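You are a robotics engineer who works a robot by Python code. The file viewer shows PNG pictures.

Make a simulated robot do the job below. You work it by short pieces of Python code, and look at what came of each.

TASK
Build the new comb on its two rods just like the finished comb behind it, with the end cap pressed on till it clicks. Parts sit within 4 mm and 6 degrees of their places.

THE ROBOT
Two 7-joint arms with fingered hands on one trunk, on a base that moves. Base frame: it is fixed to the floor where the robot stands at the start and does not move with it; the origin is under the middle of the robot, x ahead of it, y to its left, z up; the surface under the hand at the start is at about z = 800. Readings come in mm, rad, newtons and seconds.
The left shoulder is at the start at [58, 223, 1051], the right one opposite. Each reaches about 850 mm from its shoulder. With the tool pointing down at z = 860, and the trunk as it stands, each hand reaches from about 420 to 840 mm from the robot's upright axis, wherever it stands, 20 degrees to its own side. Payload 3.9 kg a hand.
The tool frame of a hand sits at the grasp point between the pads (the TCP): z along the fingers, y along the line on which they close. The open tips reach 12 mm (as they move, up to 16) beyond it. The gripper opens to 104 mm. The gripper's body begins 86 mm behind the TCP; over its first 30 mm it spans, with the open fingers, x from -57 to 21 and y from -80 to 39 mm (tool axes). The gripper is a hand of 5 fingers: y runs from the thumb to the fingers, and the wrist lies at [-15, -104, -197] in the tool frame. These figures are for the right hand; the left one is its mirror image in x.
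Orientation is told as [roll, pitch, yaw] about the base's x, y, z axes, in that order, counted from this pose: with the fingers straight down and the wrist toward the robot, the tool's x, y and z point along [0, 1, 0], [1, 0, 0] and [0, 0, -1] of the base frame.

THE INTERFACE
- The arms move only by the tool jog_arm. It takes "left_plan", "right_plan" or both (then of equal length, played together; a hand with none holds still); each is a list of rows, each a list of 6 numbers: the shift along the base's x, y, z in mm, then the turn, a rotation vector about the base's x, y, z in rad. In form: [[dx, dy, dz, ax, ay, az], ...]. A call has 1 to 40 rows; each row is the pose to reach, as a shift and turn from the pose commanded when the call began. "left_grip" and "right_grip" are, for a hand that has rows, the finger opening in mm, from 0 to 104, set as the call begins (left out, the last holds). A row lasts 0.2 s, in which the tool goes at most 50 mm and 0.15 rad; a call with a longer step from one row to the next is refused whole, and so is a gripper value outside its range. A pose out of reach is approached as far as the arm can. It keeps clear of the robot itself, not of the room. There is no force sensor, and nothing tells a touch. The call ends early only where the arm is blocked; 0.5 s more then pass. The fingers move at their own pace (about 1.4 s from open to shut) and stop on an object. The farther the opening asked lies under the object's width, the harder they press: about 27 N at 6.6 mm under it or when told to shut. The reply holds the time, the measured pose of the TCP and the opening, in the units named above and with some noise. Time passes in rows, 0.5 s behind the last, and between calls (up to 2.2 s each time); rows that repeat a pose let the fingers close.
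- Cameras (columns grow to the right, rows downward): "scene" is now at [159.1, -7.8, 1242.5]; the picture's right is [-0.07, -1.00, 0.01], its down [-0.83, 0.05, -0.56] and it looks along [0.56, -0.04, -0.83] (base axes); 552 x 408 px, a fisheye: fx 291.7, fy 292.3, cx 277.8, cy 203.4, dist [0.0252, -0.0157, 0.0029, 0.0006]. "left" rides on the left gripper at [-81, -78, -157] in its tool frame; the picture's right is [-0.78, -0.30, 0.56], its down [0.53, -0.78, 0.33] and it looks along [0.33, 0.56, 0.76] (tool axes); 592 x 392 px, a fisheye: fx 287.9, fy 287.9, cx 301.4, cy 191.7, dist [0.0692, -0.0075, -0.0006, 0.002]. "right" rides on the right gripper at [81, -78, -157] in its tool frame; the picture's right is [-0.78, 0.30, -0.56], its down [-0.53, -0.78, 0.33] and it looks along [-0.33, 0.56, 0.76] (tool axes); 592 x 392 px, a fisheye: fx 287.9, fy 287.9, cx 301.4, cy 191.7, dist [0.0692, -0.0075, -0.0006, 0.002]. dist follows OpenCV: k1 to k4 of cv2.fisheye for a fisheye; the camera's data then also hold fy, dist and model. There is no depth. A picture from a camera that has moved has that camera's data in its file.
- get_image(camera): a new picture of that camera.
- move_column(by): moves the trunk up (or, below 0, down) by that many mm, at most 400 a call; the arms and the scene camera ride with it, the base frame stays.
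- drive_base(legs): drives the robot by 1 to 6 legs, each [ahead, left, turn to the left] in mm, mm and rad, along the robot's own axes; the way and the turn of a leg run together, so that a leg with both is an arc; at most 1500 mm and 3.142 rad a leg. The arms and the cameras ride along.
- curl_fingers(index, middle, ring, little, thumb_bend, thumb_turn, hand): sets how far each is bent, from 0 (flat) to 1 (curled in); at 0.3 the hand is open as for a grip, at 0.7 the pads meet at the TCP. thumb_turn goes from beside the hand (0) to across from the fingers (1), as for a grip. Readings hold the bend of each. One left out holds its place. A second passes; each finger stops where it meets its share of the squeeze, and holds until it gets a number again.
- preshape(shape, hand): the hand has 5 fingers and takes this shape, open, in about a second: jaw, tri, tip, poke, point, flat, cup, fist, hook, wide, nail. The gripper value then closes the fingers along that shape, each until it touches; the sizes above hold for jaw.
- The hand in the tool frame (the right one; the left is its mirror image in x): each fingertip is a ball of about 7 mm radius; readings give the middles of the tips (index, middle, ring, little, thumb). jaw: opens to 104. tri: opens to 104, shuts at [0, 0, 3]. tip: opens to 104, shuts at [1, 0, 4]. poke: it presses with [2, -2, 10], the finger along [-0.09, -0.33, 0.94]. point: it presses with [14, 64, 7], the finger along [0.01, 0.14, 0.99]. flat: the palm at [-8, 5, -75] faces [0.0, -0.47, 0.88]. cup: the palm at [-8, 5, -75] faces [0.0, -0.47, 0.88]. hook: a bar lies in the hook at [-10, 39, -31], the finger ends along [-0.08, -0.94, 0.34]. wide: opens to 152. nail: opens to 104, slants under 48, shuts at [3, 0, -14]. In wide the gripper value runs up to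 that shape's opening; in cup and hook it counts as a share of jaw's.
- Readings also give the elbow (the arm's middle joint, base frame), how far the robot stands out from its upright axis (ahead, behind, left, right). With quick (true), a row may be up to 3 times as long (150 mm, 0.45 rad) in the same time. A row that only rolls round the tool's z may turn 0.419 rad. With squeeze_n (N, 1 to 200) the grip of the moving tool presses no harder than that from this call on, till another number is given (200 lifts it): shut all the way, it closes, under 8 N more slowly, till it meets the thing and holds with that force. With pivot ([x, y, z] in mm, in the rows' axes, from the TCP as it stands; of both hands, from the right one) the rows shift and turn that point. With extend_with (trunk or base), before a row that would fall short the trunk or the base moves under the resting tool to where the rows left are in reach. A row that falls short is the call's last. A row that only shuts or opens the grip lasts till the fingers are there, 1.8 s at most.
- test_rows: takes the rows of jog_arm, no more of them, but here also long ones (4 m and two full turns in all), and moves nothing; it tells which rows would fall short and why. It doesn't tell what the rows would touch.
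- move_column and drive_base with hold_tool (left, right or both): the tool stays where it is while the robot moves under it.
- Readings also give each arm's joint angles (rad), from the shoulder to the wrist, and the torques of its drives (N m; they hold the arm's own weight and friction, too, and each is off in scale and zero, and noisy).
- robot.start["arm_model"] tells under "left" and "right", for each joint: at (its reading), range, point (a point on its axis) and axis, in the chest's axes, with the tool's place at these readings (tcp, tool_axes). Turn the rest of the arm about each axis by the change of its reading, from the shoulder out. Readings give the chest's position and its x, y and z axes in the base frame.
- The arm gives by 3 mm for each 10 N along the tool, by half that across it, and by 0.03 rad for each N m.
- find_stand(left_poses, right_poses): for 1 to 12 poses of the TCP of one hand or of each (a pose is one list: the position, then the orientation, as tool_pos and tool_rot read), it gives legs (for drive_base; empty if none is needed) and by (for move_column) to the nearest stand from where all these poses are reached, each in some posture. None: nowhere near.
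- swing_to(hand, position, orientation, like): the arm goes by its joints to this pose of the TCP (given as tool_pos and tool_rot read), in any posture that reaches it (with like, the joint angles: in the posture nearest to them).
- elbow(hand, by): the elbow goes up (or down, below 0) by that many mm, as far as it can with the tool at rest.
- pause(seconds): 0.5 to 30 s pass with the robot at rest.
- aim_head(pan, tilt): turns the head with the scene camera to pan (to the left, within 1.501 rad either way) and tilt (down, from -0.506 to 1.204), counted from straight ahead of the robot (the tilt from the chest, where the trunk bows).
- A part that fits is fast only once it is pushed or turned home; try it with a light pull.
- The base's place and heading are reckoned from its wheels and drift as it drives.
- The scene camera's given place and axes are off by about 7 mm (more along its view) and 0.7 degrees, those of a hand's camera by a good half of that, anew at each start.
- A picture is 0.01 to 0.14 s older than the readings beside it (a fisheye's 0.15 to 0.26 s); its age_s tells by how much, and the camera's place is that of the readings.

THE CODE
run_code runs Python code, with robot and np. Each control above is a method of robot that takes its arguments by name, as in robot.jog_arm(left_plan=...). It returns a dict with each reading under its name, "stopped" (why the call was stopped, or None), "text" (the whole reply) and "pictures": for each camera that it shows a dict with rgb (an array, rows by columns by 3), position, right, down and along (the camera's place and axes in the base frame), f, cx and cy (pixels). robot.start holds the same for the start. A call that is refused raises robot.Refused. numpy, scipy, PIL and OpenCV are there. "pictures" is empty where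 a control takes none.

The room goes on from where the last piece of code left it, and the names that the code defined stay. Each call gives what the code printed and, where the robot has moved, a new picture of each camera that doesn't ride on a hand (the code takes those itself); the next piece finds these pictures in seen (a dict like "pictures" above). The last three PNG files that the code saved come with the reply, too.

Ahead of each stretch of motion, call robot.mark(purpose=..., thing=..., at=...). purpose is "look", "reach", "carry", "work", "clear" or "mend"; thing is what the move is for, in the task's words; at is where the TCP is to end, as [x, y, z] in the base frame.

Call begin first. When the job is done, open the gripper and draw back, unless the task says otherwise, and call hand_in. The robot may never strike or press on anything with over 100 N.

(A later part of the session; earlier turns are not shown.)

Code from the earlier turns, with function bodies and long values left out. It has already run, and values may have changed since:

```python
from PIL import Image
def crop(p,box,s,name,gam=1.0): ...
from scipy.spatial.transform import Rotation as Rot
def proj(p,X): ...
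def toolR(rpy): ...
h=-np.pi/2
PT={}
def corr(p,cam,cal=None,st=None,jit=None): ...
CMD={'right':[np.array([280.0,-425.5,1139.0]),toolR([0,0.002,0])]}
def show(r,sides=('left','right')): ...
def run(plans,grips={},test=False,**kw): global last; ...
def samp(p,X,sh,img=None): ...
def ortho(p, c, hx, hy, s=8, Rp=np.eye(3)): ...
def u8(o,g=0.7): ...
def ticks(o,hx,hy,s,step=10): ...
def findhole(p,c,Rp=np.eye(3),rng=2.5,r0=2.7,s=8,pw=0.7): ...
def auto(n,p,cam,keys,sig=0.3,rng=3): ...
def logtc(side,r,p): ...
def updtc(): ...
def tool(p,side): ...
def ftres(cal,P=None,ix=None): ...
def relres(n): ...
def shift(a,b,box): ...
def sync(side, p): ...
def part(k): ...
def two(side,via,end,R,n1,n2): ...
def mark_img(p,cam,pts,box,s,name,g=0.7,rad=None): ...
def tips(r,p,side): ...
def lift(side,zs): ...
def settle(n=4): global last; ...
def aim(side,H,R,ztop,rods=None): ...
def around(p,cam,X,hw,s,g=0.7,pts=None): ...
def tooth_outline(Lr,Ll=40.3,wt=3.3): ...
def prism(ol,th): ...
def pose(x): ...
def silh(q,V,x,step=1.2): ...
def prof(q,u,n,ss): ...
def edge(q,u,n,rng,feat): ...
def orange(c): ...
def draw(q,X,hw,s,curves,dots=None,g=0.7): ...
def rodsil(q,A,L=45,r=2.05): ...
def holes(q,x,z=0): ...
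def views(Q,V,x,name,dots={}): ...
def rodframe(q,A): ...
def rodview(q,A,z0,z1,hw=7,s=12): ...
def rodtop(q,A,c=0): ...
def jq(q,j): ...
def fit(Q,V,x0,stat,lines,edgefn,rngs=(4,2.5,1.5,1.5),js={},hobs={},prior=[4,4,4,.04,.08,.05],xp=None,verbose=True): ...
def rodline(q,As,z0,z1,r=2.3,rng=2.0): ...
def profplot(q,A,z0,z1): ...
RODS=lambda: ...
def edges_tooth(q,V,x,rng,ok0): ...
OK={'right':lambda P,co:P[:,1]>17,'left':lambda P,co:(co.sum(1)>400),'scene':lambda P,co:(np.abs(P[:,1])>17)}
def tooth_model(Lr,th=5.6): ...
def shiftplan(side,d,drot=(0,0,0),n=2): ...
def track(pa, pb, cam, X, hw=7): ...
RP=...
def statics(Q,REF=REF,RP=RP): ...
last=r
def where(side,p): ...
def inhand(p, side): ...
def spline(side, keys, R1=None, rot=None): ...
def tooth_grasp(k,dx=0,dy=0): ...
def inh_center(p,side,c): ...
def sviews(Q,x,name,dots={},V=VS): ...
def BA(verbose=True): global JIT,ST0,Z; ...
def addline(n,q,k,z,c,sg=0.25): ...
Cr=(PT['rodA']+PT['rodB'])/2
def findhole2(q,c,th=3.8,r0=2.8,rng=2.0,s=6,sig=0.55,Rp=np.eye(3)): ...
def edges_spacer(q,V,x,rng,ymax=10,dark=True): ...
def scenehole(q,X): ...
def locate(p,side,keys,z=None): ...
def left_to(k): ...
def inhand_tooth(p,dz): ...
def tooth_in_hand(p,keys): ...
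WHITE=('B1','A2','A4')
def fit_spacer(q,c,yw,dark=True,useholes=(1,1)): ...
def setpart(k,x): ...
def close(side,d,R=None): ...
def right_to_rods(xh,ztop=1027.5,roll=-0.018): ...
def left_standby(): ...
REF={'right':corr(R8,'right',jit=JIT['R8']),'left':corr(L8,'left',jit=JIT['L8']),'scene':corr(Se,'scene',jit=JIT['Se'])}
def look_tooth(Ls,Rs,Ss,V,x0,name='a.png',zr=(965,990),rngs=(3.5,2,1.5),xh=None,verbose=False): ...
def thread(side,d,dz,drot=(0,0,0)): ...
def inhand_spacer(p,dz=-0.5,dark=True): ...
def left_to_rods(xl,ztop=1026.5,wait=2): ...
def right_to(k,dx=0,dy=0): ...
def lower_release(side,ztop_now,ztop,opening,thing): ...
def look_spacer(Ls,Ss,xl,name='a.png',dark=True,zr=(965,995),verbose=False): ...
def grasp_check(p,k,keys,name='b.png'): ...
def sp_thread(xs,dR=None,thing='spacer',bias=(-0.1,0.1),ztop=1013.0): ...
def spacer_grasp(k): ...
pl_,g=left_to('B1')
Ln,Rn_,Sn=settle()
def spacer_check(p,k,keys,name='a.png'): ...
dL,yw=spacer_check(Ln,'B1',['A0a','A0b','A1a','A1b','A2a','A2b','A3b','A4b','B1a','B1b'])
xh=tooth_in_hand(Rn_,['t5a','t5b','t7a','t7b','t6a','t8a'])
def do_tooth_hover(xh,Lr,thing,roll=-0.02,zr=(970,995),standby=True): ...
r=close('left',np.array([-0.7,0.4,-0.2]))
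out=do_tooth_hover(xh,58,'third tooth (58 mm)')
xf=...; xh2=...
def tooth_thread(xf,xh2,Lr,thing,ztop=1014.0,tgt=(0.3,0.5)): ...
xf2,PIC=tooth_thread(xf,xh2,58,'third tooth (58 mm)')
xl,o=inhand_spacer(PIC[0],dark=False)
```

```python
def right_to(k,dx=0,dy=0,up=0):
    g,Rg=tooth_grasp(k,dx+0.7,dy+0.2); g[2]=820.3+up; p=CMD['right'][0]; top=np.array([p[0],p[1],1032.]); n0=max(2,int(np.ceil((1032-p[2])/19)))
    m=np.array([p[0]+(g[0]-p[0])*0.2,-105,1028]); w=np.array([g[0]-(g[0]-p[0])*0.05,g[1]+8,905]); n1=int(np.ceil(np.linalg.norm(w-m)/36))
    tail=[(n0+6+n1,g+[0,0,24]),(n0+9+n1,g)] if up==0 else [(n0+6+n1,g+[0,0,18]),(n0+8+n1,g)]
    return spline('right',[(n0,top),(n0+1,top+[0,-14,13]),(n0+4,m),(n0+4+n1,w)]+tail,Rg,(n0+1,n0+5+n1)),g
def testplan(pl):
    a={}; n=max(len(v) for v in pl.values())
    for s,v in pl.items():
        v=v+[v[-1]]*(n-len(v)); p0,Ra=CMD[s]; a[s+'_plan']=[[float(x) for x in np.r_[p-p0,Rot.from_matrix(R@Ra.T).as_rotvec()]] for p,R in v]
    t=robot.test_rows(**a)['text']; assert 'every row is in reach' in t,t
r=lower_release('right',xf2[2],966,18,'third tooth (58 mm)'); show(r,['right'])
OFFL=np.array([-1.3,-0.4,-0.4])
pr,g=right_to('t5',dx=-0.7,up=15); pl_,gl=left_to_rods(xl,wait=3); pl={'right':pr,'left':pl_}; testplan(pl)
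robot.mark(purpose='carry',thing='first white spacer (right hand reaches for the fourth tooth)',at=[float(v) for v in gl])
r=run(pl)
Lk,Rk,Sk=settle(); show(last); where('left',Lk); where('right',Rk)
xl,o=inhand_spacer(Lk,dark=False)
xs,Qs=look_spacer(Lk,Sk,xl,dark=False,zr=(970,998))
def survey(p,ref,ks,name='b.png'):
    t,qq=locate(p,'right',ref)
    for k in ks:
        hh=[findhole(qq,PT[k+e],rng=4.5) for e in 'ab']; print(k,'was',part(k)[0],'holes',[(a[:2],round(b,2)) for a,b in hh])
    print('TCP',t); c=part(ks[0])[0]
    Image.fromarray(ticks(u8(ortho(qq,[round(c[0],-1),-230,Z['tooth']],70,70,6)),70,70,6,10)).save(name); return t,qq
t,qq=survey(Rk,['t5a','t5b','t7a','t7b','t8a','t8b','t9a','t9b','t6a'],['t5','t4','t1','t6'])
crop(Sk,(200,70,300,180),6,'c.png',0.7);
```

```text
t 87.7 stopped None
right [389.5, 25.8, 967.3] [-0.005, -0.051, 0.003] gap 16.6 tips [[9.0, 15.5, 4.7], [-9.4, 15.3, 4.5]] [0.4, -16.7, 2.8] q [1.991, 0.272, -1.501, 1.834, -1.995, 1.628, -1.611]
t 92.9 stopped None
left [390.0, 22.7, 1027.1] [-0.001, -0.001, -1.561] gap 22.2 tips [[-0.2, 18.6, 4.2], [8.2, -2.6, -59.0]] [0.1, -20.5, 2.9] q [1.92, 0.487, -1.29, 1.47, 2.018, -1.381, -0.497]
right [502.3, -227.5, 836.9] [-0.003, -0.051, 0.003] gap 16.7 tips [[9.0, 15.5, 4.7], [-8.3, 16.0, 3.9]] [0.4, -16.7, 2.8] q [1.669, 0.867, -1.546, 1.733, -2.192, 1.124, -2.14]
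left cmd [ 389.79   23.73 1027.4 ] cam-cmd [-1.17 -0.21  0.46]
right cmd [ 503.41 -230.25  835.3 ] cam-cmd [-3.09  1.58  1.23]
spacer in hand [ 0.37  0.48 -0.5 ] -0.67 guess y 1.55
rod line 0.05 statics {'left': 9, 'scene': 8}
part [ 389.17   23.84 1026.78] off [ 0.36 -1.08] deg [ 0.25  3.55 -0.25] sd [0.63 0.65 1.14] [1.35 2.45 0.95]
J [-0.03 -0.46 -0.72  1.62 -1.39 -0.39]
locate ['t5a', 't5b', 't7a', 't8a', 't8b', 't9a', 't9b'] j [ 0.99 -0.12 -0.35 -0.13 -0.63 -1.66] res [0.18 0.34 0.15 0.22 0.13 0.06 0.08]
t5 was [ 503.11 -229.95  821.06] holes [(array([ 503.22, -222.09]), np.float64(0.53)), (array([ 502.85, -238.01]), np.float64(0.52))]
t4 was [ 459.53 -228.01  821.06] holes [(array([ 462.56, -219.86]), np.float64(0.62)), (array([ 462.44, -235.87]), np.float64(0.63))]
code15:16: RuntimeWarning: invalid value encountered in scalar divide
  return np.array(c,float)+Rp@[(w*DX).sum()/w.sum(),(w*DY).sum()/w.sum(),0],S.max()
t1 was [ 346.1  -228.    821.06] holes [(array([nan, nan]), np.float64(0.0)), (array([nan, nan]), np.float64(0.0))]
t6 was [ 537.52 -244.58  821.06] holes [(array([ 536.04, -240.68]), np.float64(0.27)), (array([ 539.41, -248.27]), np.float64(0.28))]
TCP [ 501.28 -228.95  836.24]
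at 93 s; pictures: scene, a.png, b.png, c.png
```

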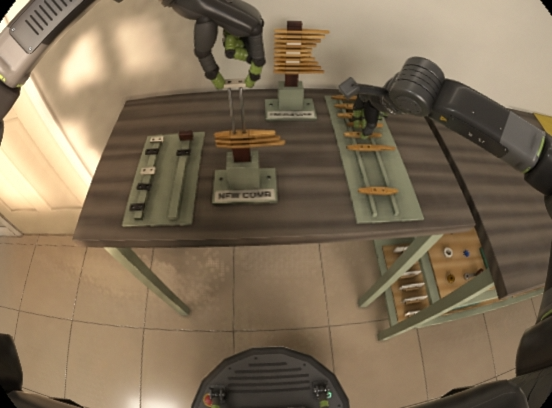

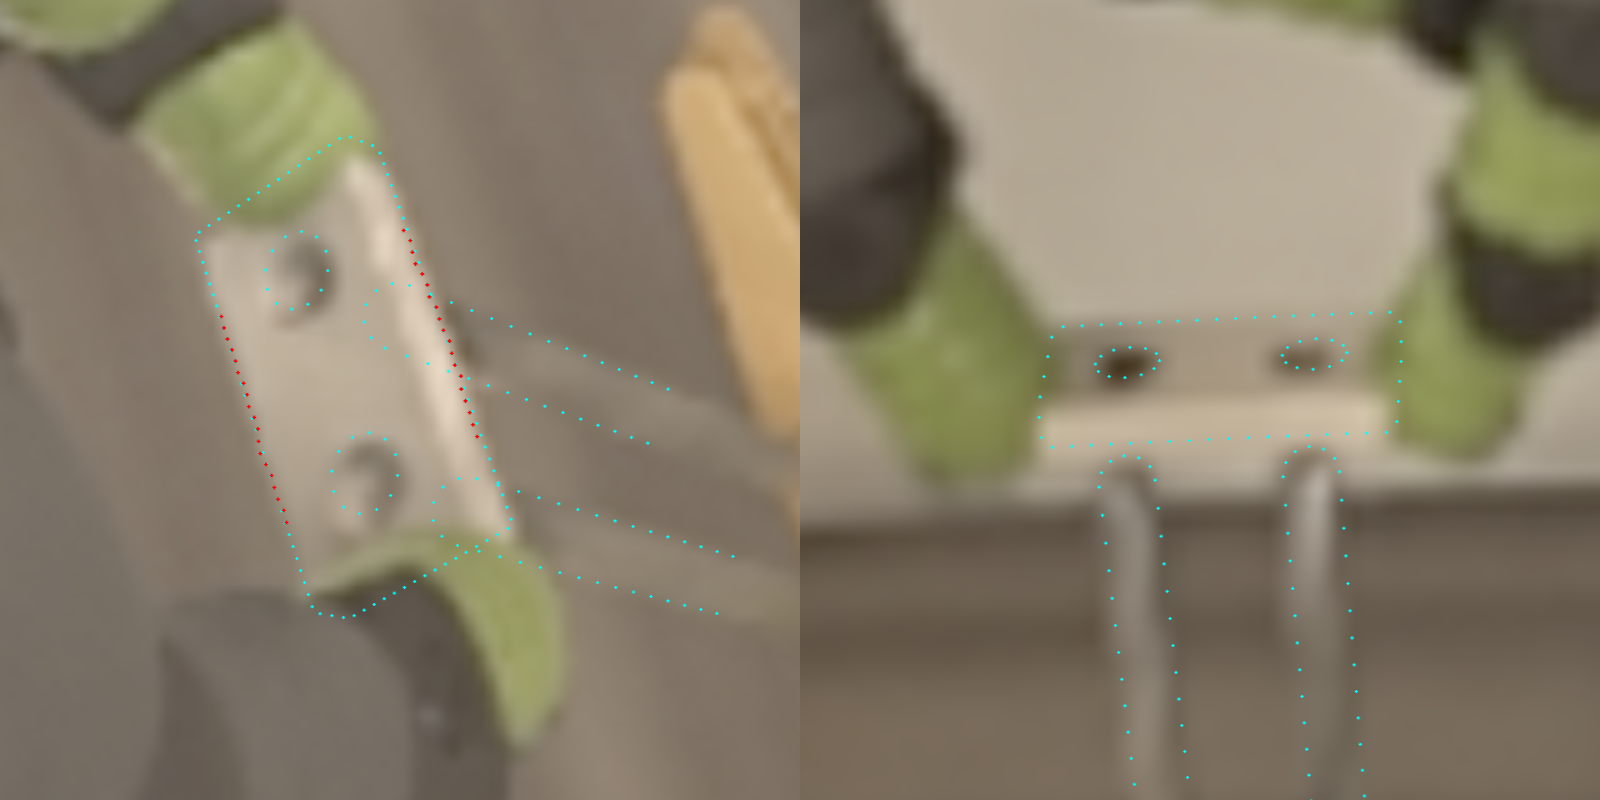

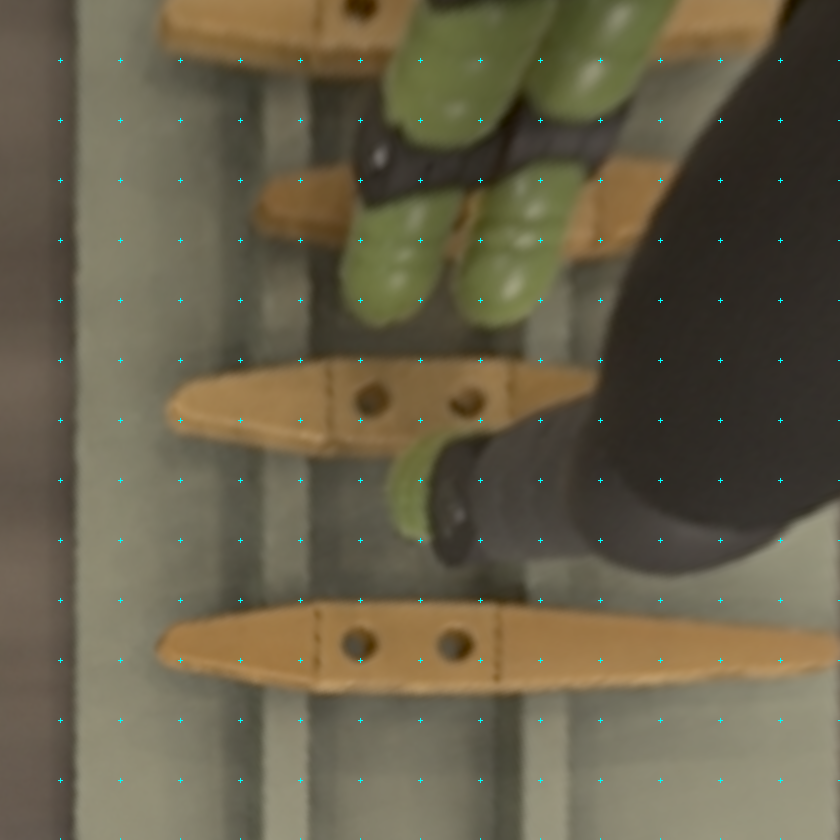

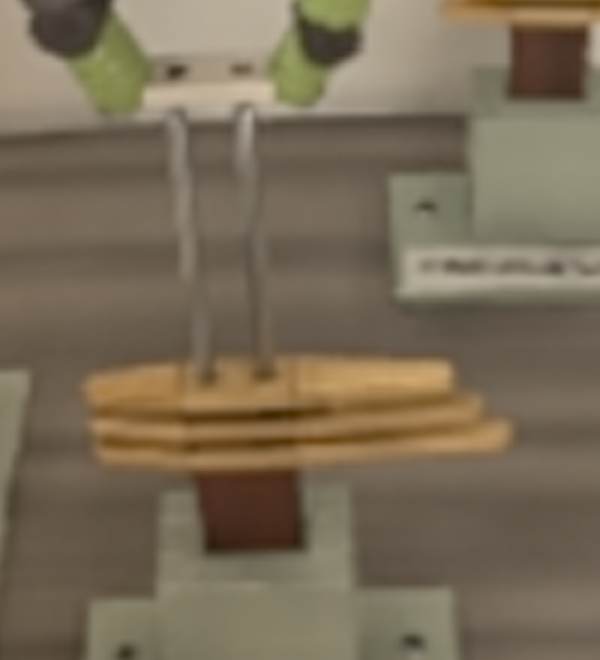

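```python
PT['t4a']=np.array([462.56,-219.86,Z['tooth']]); PT['t4b']=np.array([462.44,-235.87,Z['tooth']])
def sp_thread(off,ztop_now,rp=None,thing='spacer',ztop=1013.0,dyaw=0):
    d=-np.array(off); dz=ztop_now-ztop; pl={'left':thread('left',d,dz,(0,0,dyaw))}
    if rp is not None: pl['right']=rp
    robot.mark(purpose='carry',thing=thing,at=[float(v) for v in pl['left'][-1][0]]); r=run(pl)
    L,R,S=settle(); show(last)
    a=draw(corr(L,'left'),Cr,(35,35),8,[],None,0.55); b=draw(corr(S,'scene'),Cr,(28,28),10,[],None,0.7); Image.fromarray(np.hstack([a,b])).save('a.png')
    return L,R,S
def rpath(t,targets,dyaw=0):
    p,R=CMD['right']; R2=Rot.from_rotvec([0,0,dyaw]).as_matrix()@R; return [(p+np.array(w)-t,R2) for w in targets]
rp_=rpath(t,[[502.2,-230,832],[502.2,-230,827.5],[502,-230,825],[500.5,-230,823],[499.8,-230,821.3]],-0.015)
Ll,Rl,Sl=sp_thread((0.2,-0.4),1026.5,rp_,'first white spacer')
dR=grasp_check(Rl,'t5',['t4a','t4b','t7a','t8a','t8b','t9a','t9b']); print(dR)
```

```text
t 94.8 stopped None
left [390.8, 23.2, 1014.4] [-0.001, -0.001, -1.561] gap 23.2 tips [[-0.5, 17.4, 4.0], [8.2, -2.6, -59.0]] [0.1, -20.5, 2.9] q [1.895, 0.496, -1.293, 1.491, 2.0, -1.361, -0.499]
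right [501.6, -229.8, 820.7] [-0.002, -0.05, -0.016] gap 16.7 tips [[9.0, 15.5, 4.7], [-8.3, 16.0, 3.9]] [0.4, -16.7, 2.8] q [1.641, 0.866, -1.555, 1.733, -2.227, 1.114, -2.105]
locate ['t4a', 't4b', 't7a', 't8a', 't8b', 't9a', 't9b'] j [ 0.16  0.01 -1.19  0.28 -0.15 -1.8 ] res [0.03 0.14 0.06 0.15 0.29 0.2  0.07]
TCP [ 500.49 -230.03  821.51] tooth [ 501.06 -229.77  821.06] was [ 503.11 -229.95  821.06] yaw [-0.19 -0.73]
[ 0.87  0.26 -0.35]
at 95 s; pictures: scene, a.png, b.png
```

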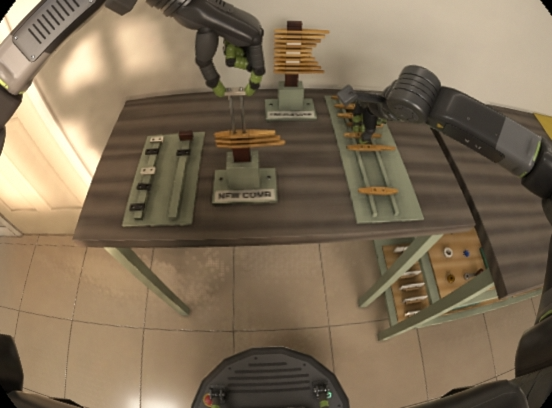

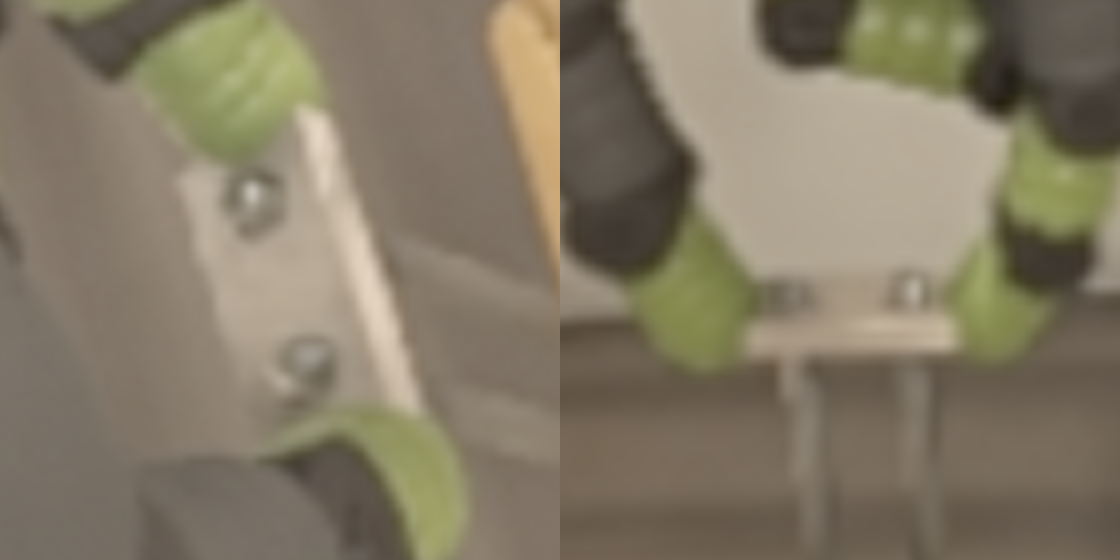

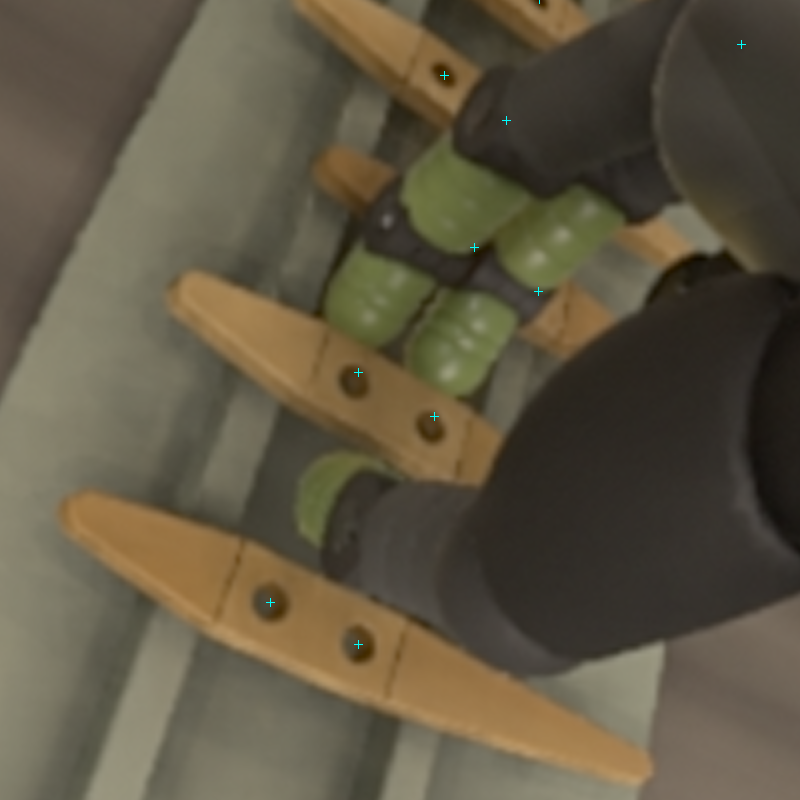

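```python
def left_finish(nextk,thing,nextthing,dR=(0,0,0),lower=12,keysL=(),keysR=(),opening=40):
    global xh
    pL,RL=CMD['left']
    if lower>0:
        robot.mark(purpose='carry',thing=thing,at=[float(v) for v in pL-[0,0,lower]]); run({'left':[(pL-[0,0,lower*u],RL) for u in(0.55,1)]})
    robot.mark(purpose='clear',thing=thing+' (right hand grips the next tooth)',at=[float(v) for v in CMD['left'][0]])
    r=run({'right':[(CMD['right'][0]+dR,CMD['right'][1])]*2,'left':[tuple(CMD['left'])]*2},{'right':0,'left':opening}); show(r)
    pl_,g=left_to(nextk); testplan({'left':pl_}); robot.mark(purpose='reach',thing=nextthing,at=[float(v) for v in g])
    r=run({'left':pl_})
    L,R,S=settle(); show(last); where('left',L)
    dL,yw=spacer_check(L,nextk,keysL); print('dL',dL)
    xh=tooth_in_hand(R,keysR)
    Image.fromarray(np.hstack([crop(S,(200,70,300,180),6,None,0.7),crop(R,(220,170,380,302),5,None,0.7)])).save('c.png')
    return dL,yw,(L,R,S)
dL,yw,PIC=left_finish('A1','first white spacer','third dark spacer',dR=np.array([0.3,0.2,-0.2]),keysL=['A0a','A0b','A1a','A1b','A2b','A4b','B3b'],keysR=['t4a','t4b','t7a','t8a','t8b','t9a','t9b'])
```

```text
t 97.5 stopped None
left [390.5, 24.5, 1002.5] [-0.001, -0.001, -1.561] gap 37.6 tips [[0.4, 27.3, 5.1], [9.2, -4.1, -47.8]] [-0.8, -27.6, 3.1] q [1.899, 0.51, -1.33, 1.508, 2.011, -1.328, -0.51]
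right [500.8, -228.5, 821.1] [-0.002, -0.05, -0.016] gap 8.7 tips [[9.1, 10.7, 4.4], [-9.6, 10.7, 3.8]] [0.7, -11.6, 2.8] q [1.663, 0.866, -1.578, 1.737, -2.22, 1.108, -2.096]
t 102.3 stopped None
left [378.8, 224.8, 822.7] [-0.003, -0.001, -1.717] gap 37.6 tips [[0.4, 27.3, 5.1], [9.2, -4.6, -46.4]] [-0.8, -27.6, 3.1] q [1.511, 0.963, -1.337, 1.585, 2.03, -1.34, -1.168]
right [499.8, -228.7, 822.5] [-0.004, -0.05, -0.016] gap 8.3 tips [[9.1, 10.7, 4.4], [-9.6, 10.7, 3.8]] [-1.7, -11.4, 2.4] q [1.665, 0.866, -1.578, 1.735, -2.218, 1.108, -2.096]
left cmd [379.27 224.51 820.9 ] cam-cmd [-0.59 -0.66  0.9 ]
locate ['A0a', 'A0b', 'A1a', 'A1b', 'A4b'] j [-0.01 -0.23 -0.23 -0.14 -2.34 -4.9 ] res [1.54 0.15 0.65 0.2  3.19]
TCP [378.6  223.26 821.74] spacer [378.54 223.24 819.97] was [378.27 224.21 819.97] yaw [-8.25 -8.3 ]
dL [ 0.14 -0.02 -1.37]
locate ['t4a', 't4b', 't7a', 't8a', 't8b', 't9a', 't9b'] j [ 0.8  -1.02  0.45 -0.61 -1.32 -2.15] res [0.17 0.03 0.17 0.25 0.16 0.05 0.25]
in hand [-0.72 -0.69 -0.65] 0.55 holes [array([-0.83,  7.2 , -0.65]), array([-0.66, -8.87, -0.65])] 65
at 102 s; pictures: scene, a.png, c.png
```

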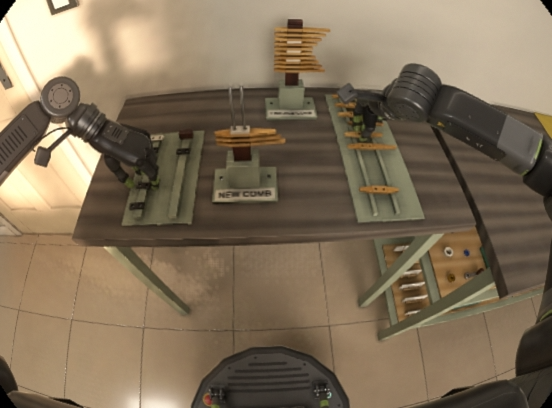

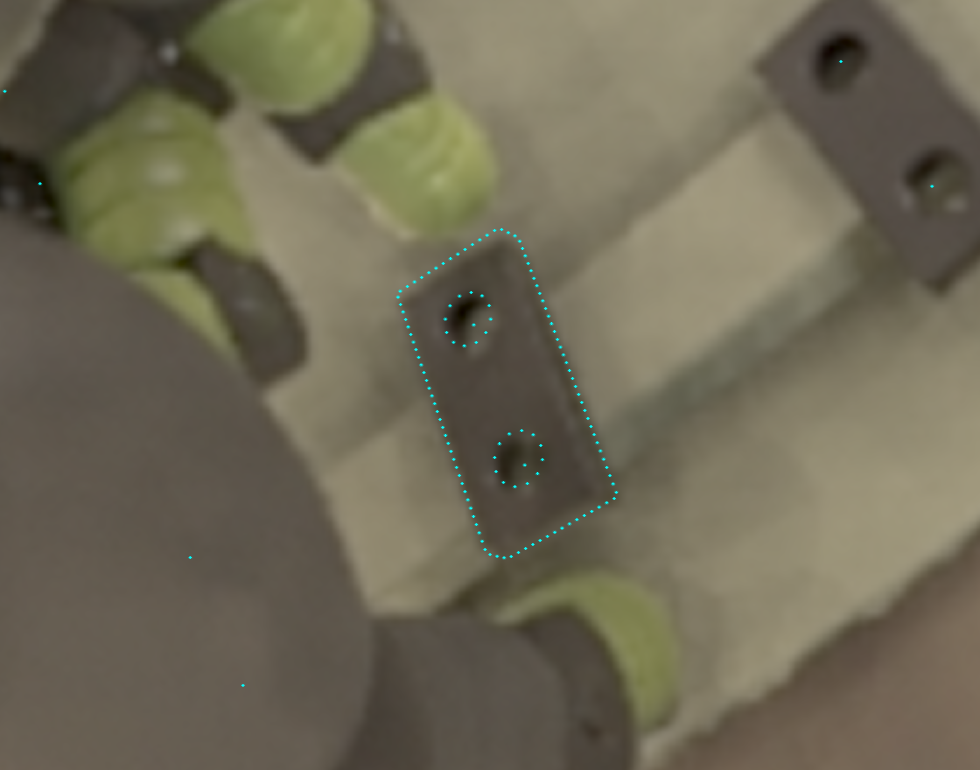

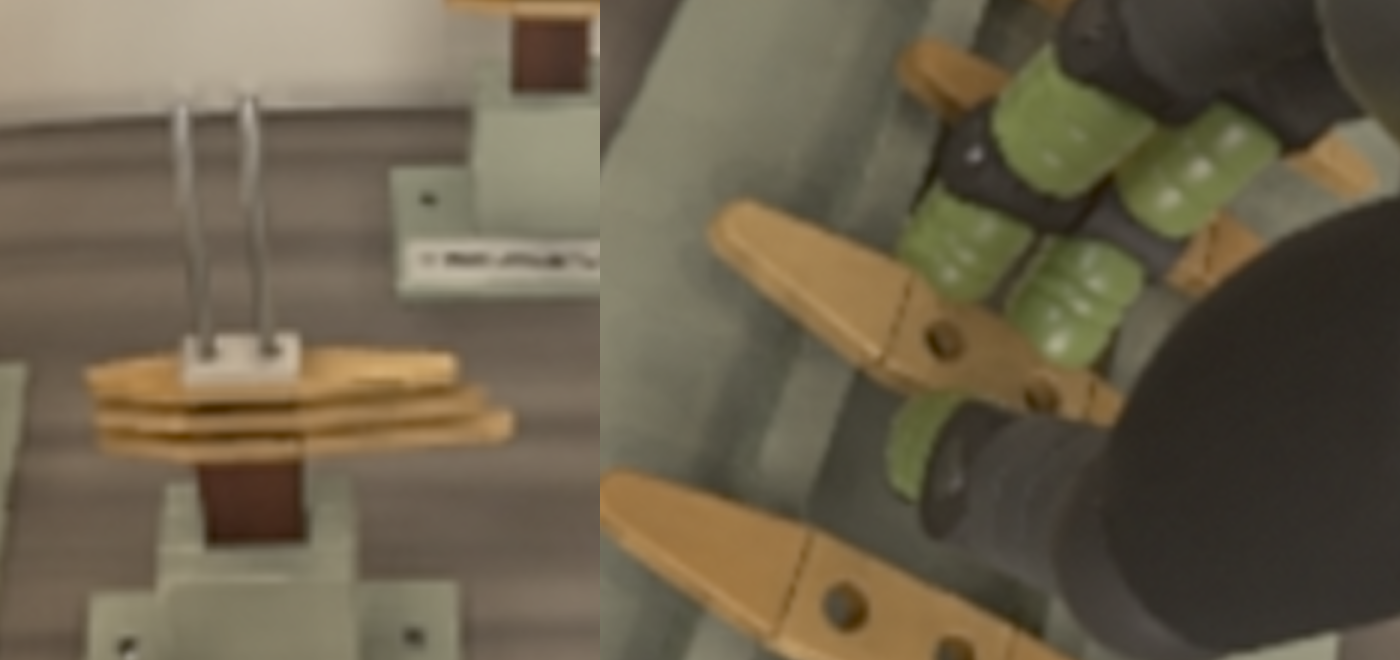

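```python
def look_tooth(Ls,Rs,Ss,V,x0,name='a.png',zr=(965,990),rngs=(3.5,2,1.5),xh=None,verbose=False):
    Q={'right':corr(Rs,'right'),'left':corr(Ls,'left'),'scene':corr(Ss,'scene')}
    stat=statics(Q,REF,RP); zl=(998,1011) if x0[2]>1022 else (995,1003)
    cl,ll=rodline(Q['left'],RODS(),*zl); cr,lr=rodline(Q['right'],RODS(),*zr,r=2.45,rng=2.6)
    e=[rodframe(Q['left'],A)[1] for A in RODS()]
    ll=[(X+0.3*ee,u,n) for (X,u,n),ee in zip(ll,e)]
    lines={'left':[(l,0.2) for l in ll] if x0[2]>1022 else [],'right':[(l,0.3) for l in lr]}; print('rod lines',round(cl,2),round(cr,2),'statics',{c:len(v) for c,v in stat.items()})
    hobs={}
    if xh is not None:
        t,R=tool(Rs,'right'); M=R@toolR([0,-0.05,0]).T; tt,Rr=pose(xh)
        hobs={'right':[(np.array([0,e,0.]),proj(Q['right'],t+M@(tt+Rr@[0,e,0]))[0],0.25) for e in(8,-8)]}
    xf,Qf,dots,J=fit(Q,V,x0,stat,lines,lambda c,q,x,r:edges_tooth(q,V,x,r,OK[c]),rngs=rngs,hobs=hobs,verbose=verbose,prior=[4,4,4,.04,.03,.05])
    views(Qf,V,xf,name,dots); return xf,Qf
robot.mark(purpose='reach',thing='third dark spacer',at=[378.7,223.8,820.5])
r=close('left',np.array([0.1,0.4,-1.2])); show(r,['left'])
OFFR=np.array([-1.0,0.9,1.0])
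xf,xh2,PIC=do_tooth_hover(xh,50,'fourth tooth (50 mm)',roll=-0.005,zr=(975,995))
```

```text
t 103.2 stopped None
left [380.5, 224.7, 821.3] [-0.003, -0.001, -1.717] gap 26.6 tips [[0.6, 18.8, 3.9], [9.2, -4.5, -47.3]] [0.2, -21.7, 2.7] q [1.51, 0.96, -1.337, 1.58, 2.03, -1.34, -1.171]
t 108.0 stopped None
left [361.2, 157.5, 896.3] [0.002, -0.005, -1.574] gap 24.7 tips [[-0.6, 17.4, 3.7], [7.7, -1.9, -59.3]] [-0.5, -21.0, 3.7] q [1.655, 0.915, -1.318, 1.772, 1.988, -1.272, -0.749]
right [389.2, 25.6, 1028.5] [-0.005, -0.051, -0.006] gap 8.5 tips [[9.1, 10.7, 4.4], [-9.2, 12.1, 4.7]] [0.4, -11.6, 2.3] q [2.098, 0.253, -1.422, 1.747, -1.887, 1.689, -1.686]
right cmd [ 390.53   24.7  1027.15] cam-cmd [-0.72  0.72  2.65]
in hand [-0.2  -0.13 -0.65] -0.15 holes [array([-0.07,  7.66, -0.65]), array([-0.43, -8.6 , -0.65])] 67
rod lines 0.14 0.41 statics {'right': 6, 'left': 9, 'scene': 6}
part [ 388.81   25.82 1027.95] off [0.01 0.9 ] deg [ 0.11  1.58 -1.1 ] sd [0.33 0.31 0.28] [0.31 1.16 0.39]
at 108 s; pictures: scene, a.png
```

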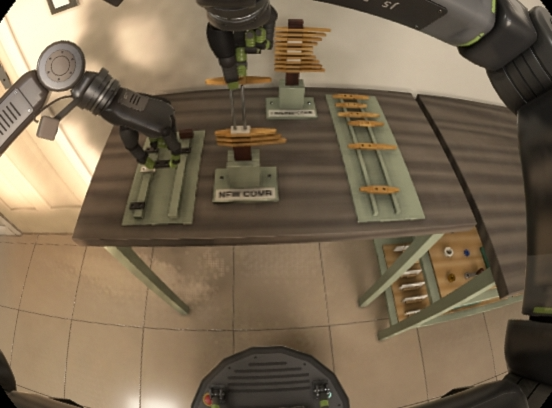

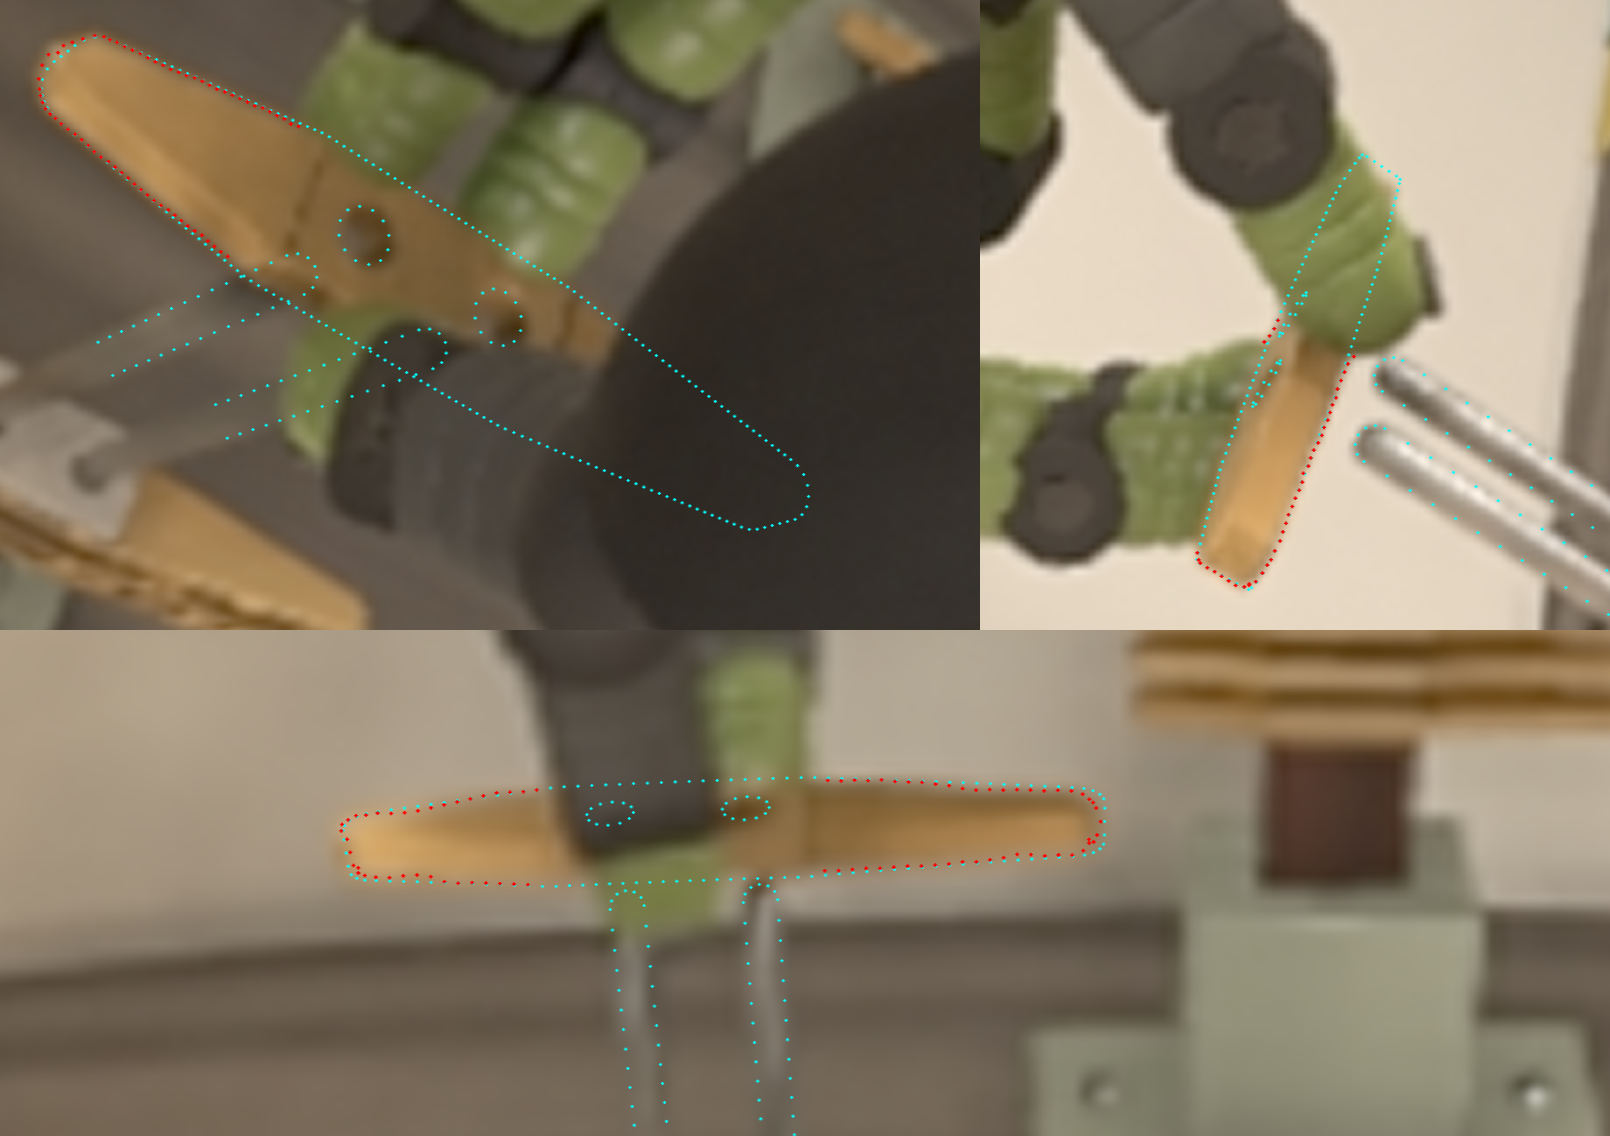

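```python
xf2,PIC=tooth_thread(xf,xh2,50,'fourth tooth (50 mm)',tgt=(0.1,0.4))
xl,o=inhand_spacer(PIC[0],dark=True); Image.fromarray(o).save('c.png')
```

```text
t 109.7 stopped None
right [391.1, 24.5, 1015.4] [-0.004, -0.049, 0.001] gap 8.6 tips [[7.7, 12.1, 4.0], [-9.2, 12.1, 4.7]] [0.3, -12.4, 2.8] q [2.077, 0.262, -1.438, 1.772, -1.906, 1.672, -1.674]
rod lines -0.42 0.27 statics {'right': 6, 'left': 9, 'scene': 6}
part [ 388.77   25.14 1014.33] off [-0.04  0.22] deg [-1.57  2.95 -1.85] sd [0.37 0.3  0.31] [0.39 1.36 0.48]
spacer in hand [ 0.41  2.15 -0.5 ] -0.23 guess y 2.4
at 110 s; pictures: scene, a.png, c.png
```

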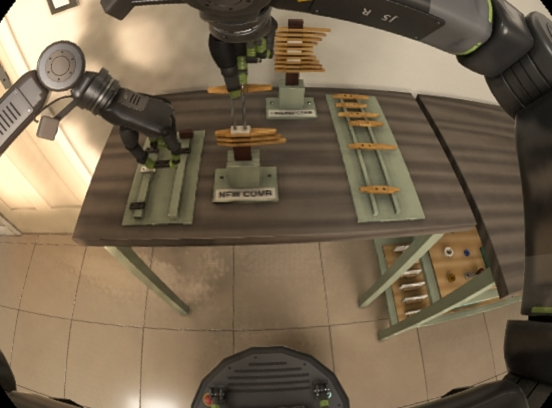

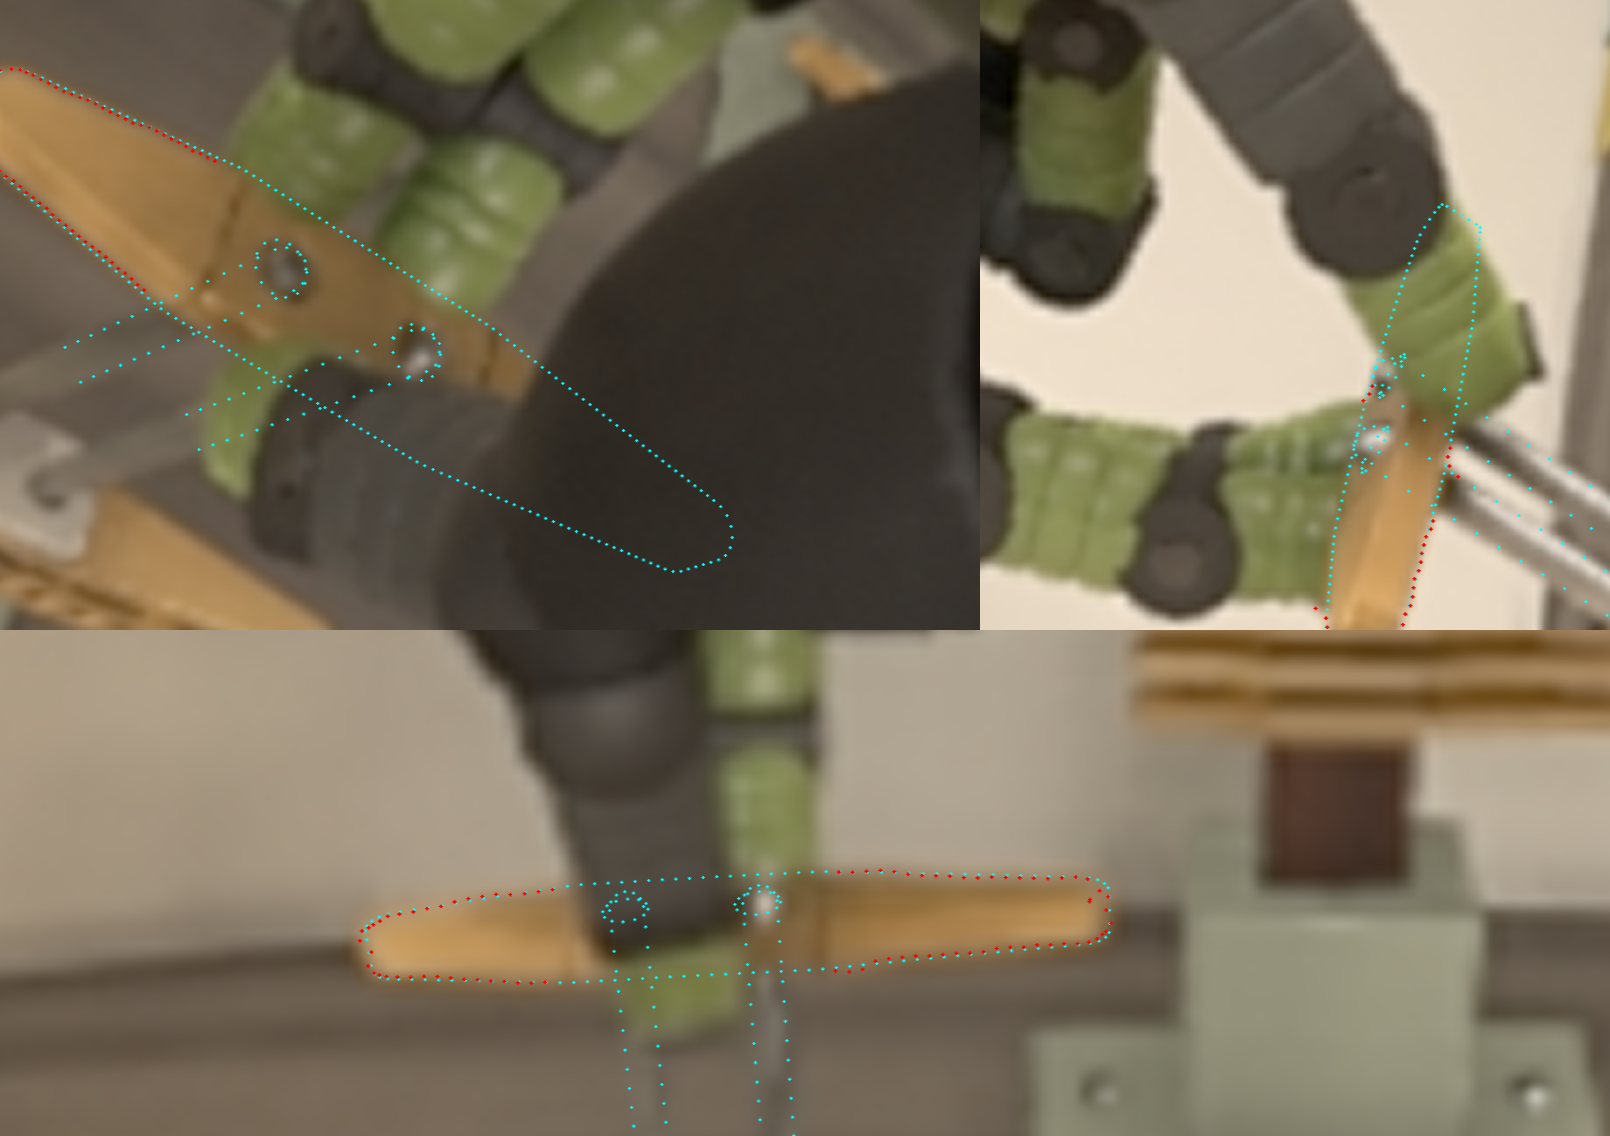

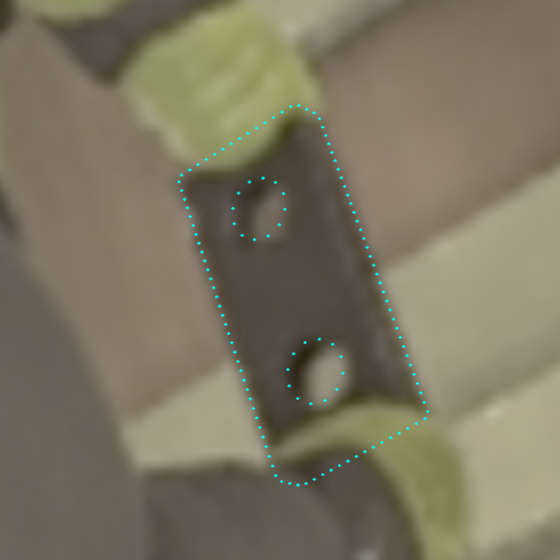

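```python
def swap_to_spacer(k,thing,nextthing,xl,dark,zr,dx=0,dy=0,up=0):
    pr,g=right_to(k,dx=dx,dy=dy,up=up); pl_,gl=left_to_rods(xl,wait=3 if CMD['right'][0][2]<985 else 2); pl={'right':pr,'left':pl_}; testplan(pl)
    robot.mark(purpose='carry',thing=thing+' (right hand reaches for the '+nextthing+')',at=[float(v) for v in gl])
    r=run(pl)
    L,R,S=settle(); show(last); where('left',L); where('right',R)
    x2,o=inhand_spacer(L,dark=dark); xs,Qs=look_spacer(L,S,x2,dark=dark,zr=zr)
    crop(S,(200,70,300,180),6,'c.png',0.7)
    return xs,(L,R,S)
r=lower_release('right',xf2[2],966,24,'fourth tooth (50 mm)'); show(r,['right'])
xs,PIC=swap_to_spacer('t1','third dark spacer','fifth tooth',xl,True,(975,998),dx=0.8,dy=0.5)
dR=grasp_check(PIC[1],'t1',['t4a','t4b','t6a','t6b','t7a','t7b']); print(dR)
```

```text
t 112.7 stopped None
right [389.9, 24.8, 966.9] [-0.004, -0.049, 0.001] gap 23.5 tips [[9.2, 18.4, 4.1], [-9.0, 18.5, 3.8]] [-0.3, -20.1, 3.4] q [2.004, 0.272, -1.503, 1.838, -1.986, 1.63, -1.606]
t 118.0 stopped None
left [389.7, 23.5, 1027.6] [0.001, -0.004, -1.567] gap 24.2 tips [[-0.6, 17.4, 3.7], [7.7, -1.9, -59.3]] [-0.3, -21.0, 3.2] q [1.915, 0.483, -1.279, 1.464, 2.018, -1.389, -0.504]
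right [346.6, -227.7, 822.5] [0.006, -0.046, -0.048] gap 23.7 tips [[9.2, 18.4, 4.1], [-9.0, 18.5, 3.8]] [-0.3, -20.1, 3.4] q [1.649, 1.133, -1.614, 2.334, -2.361, 1.316, -1.777]
left cmd [ 389.7    23.17 1027.4 ] cam-cmd [-1.59  0.03  0.4 ]
right cmd [ 347.9 -227.8  820.3] cam-cmd [-1.98 -0.35  1.91]
spacer in hand [ 0.56  1.8  -0.5 ] -0.35 guess y 2.4
rod line -0.3 statics {'left': 9, 'scene': 8}
part [ 388.44   25.51 1027.28] off [-0.37  0.59] deg [ 0.22 -1.77 -0.13] sd [0.53 0.52 0.5 ] [1.31 1.97 0.88]
J [ 0.33 -0.18 -1.35  0.98 -1.64 -1.33]
locate ['t4a', 't4b', 't6a', 't7a', 't7b'] j [ 0.04  0.73 -0.15  0.33 -0.43 -0.67] res [0.31 0.09 0.14 0.03 0.29]
TCP [ 345.97 -227.43  822.07] tooth [ 348.03 -227.95  821.06] was [ 346.1  -228.    821.06] yaw [-2.76 -3.66]
[ 2.36 -0.52 -0.91]
at 118 s; pictures: scene, a.png, c.png, b.png
```

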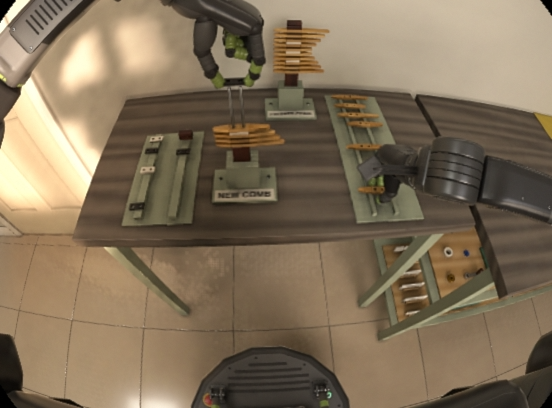

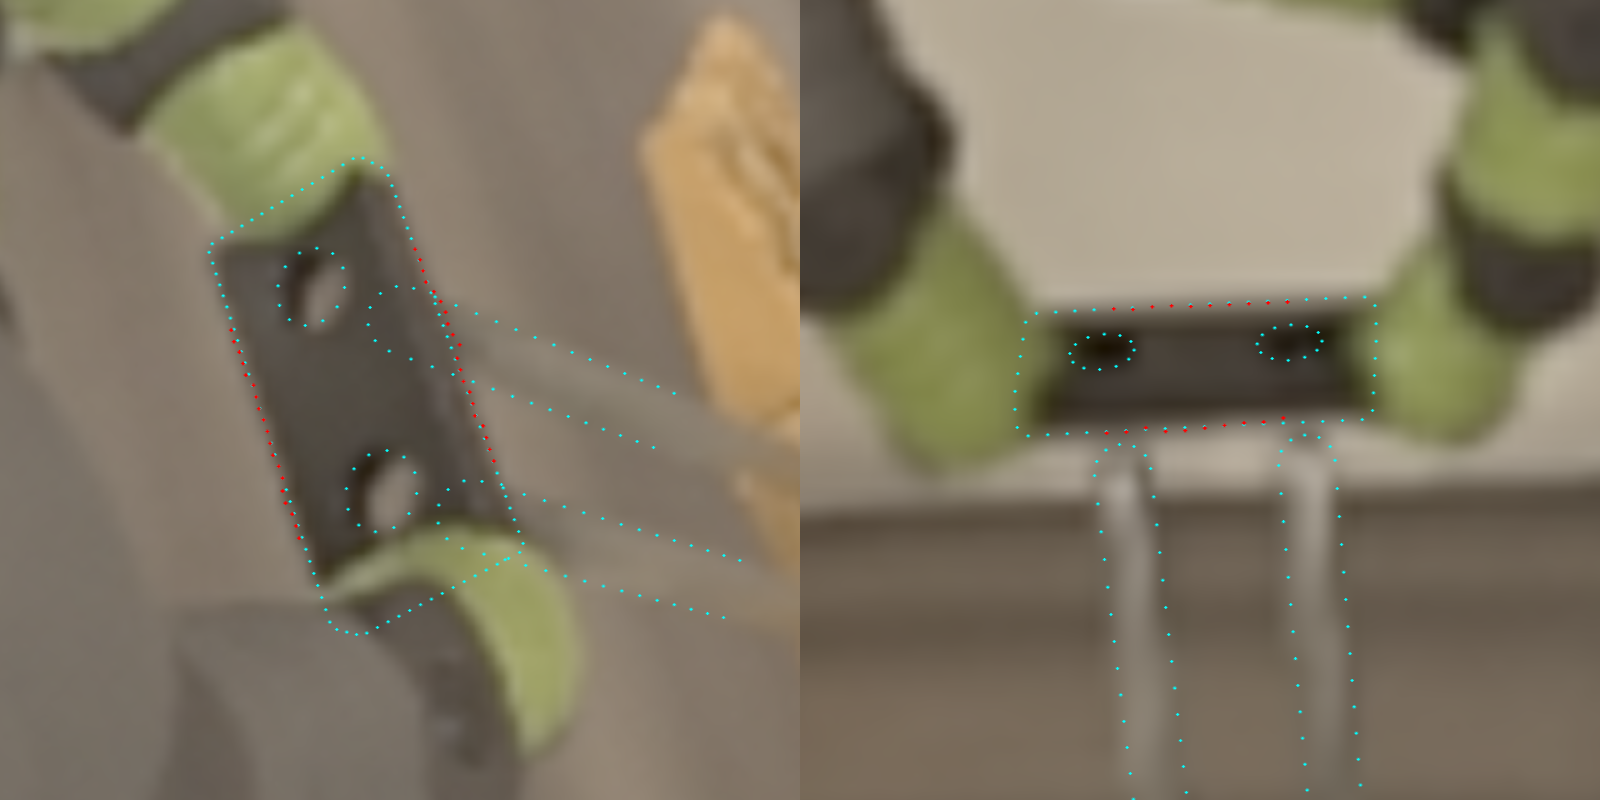

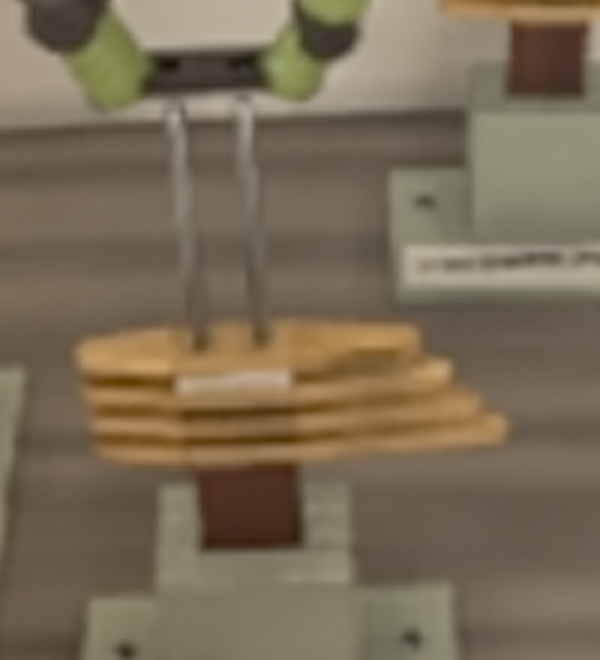

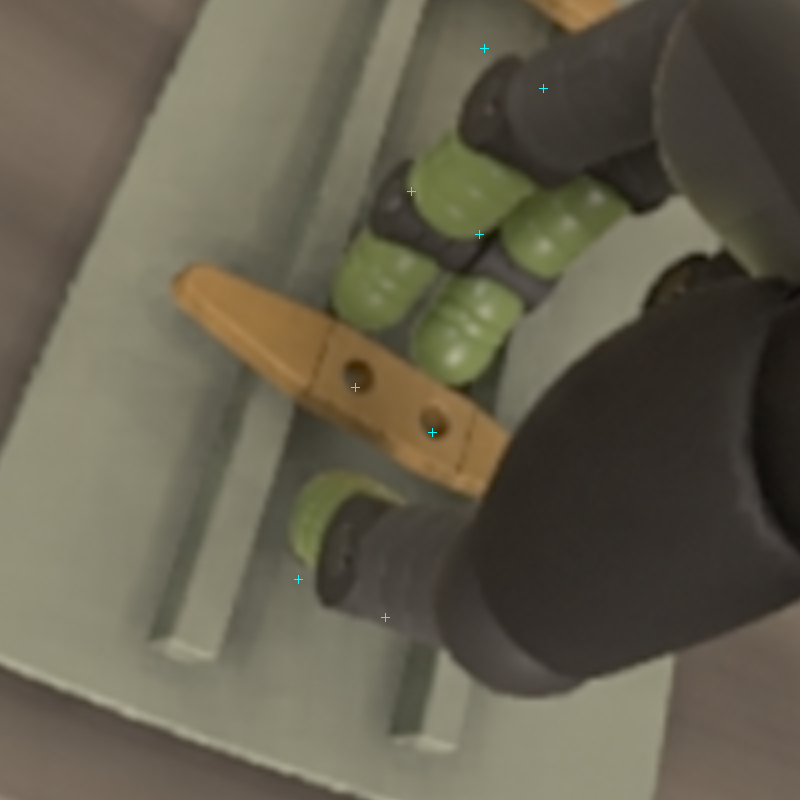

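```python
rp_=[(CMD['right'][0]+np.array([2,-0.5,-0.9])*u,CMD['right'][1]) for u in(0.5,1)]
PIC=sp_thread(xs[:2]-Cr[:2]-[-0.1,0.0],xs[2],rp_,'third dark spacer')
```

```text
t 119.9 stopped None
left [389.9, 23.5, 1013.9] [0.001, -0.004, -1.567] gap 24.2 tips [[-0.6, 17.4, 3.7], [7.7, -1.9, -59.3]] [-0.3, -21.0, 3.2] q [1.888, 0.492, -1.285, 1.485, 1.998, -1.368, -0.506]
right [348.4, -228.0, 821.0] [0.006, -0.046, -0.048] gap 22.9 tips [[8.9, 18.1, 3.3], [-9.0, 18.5, 3.8]] [-0.3, -20.1, 3.4] q [1.649, 1.129, -1.614, 2.325, -2.36, 1.312, -1.78]
at 120 s; pictures: scene, a.png
```

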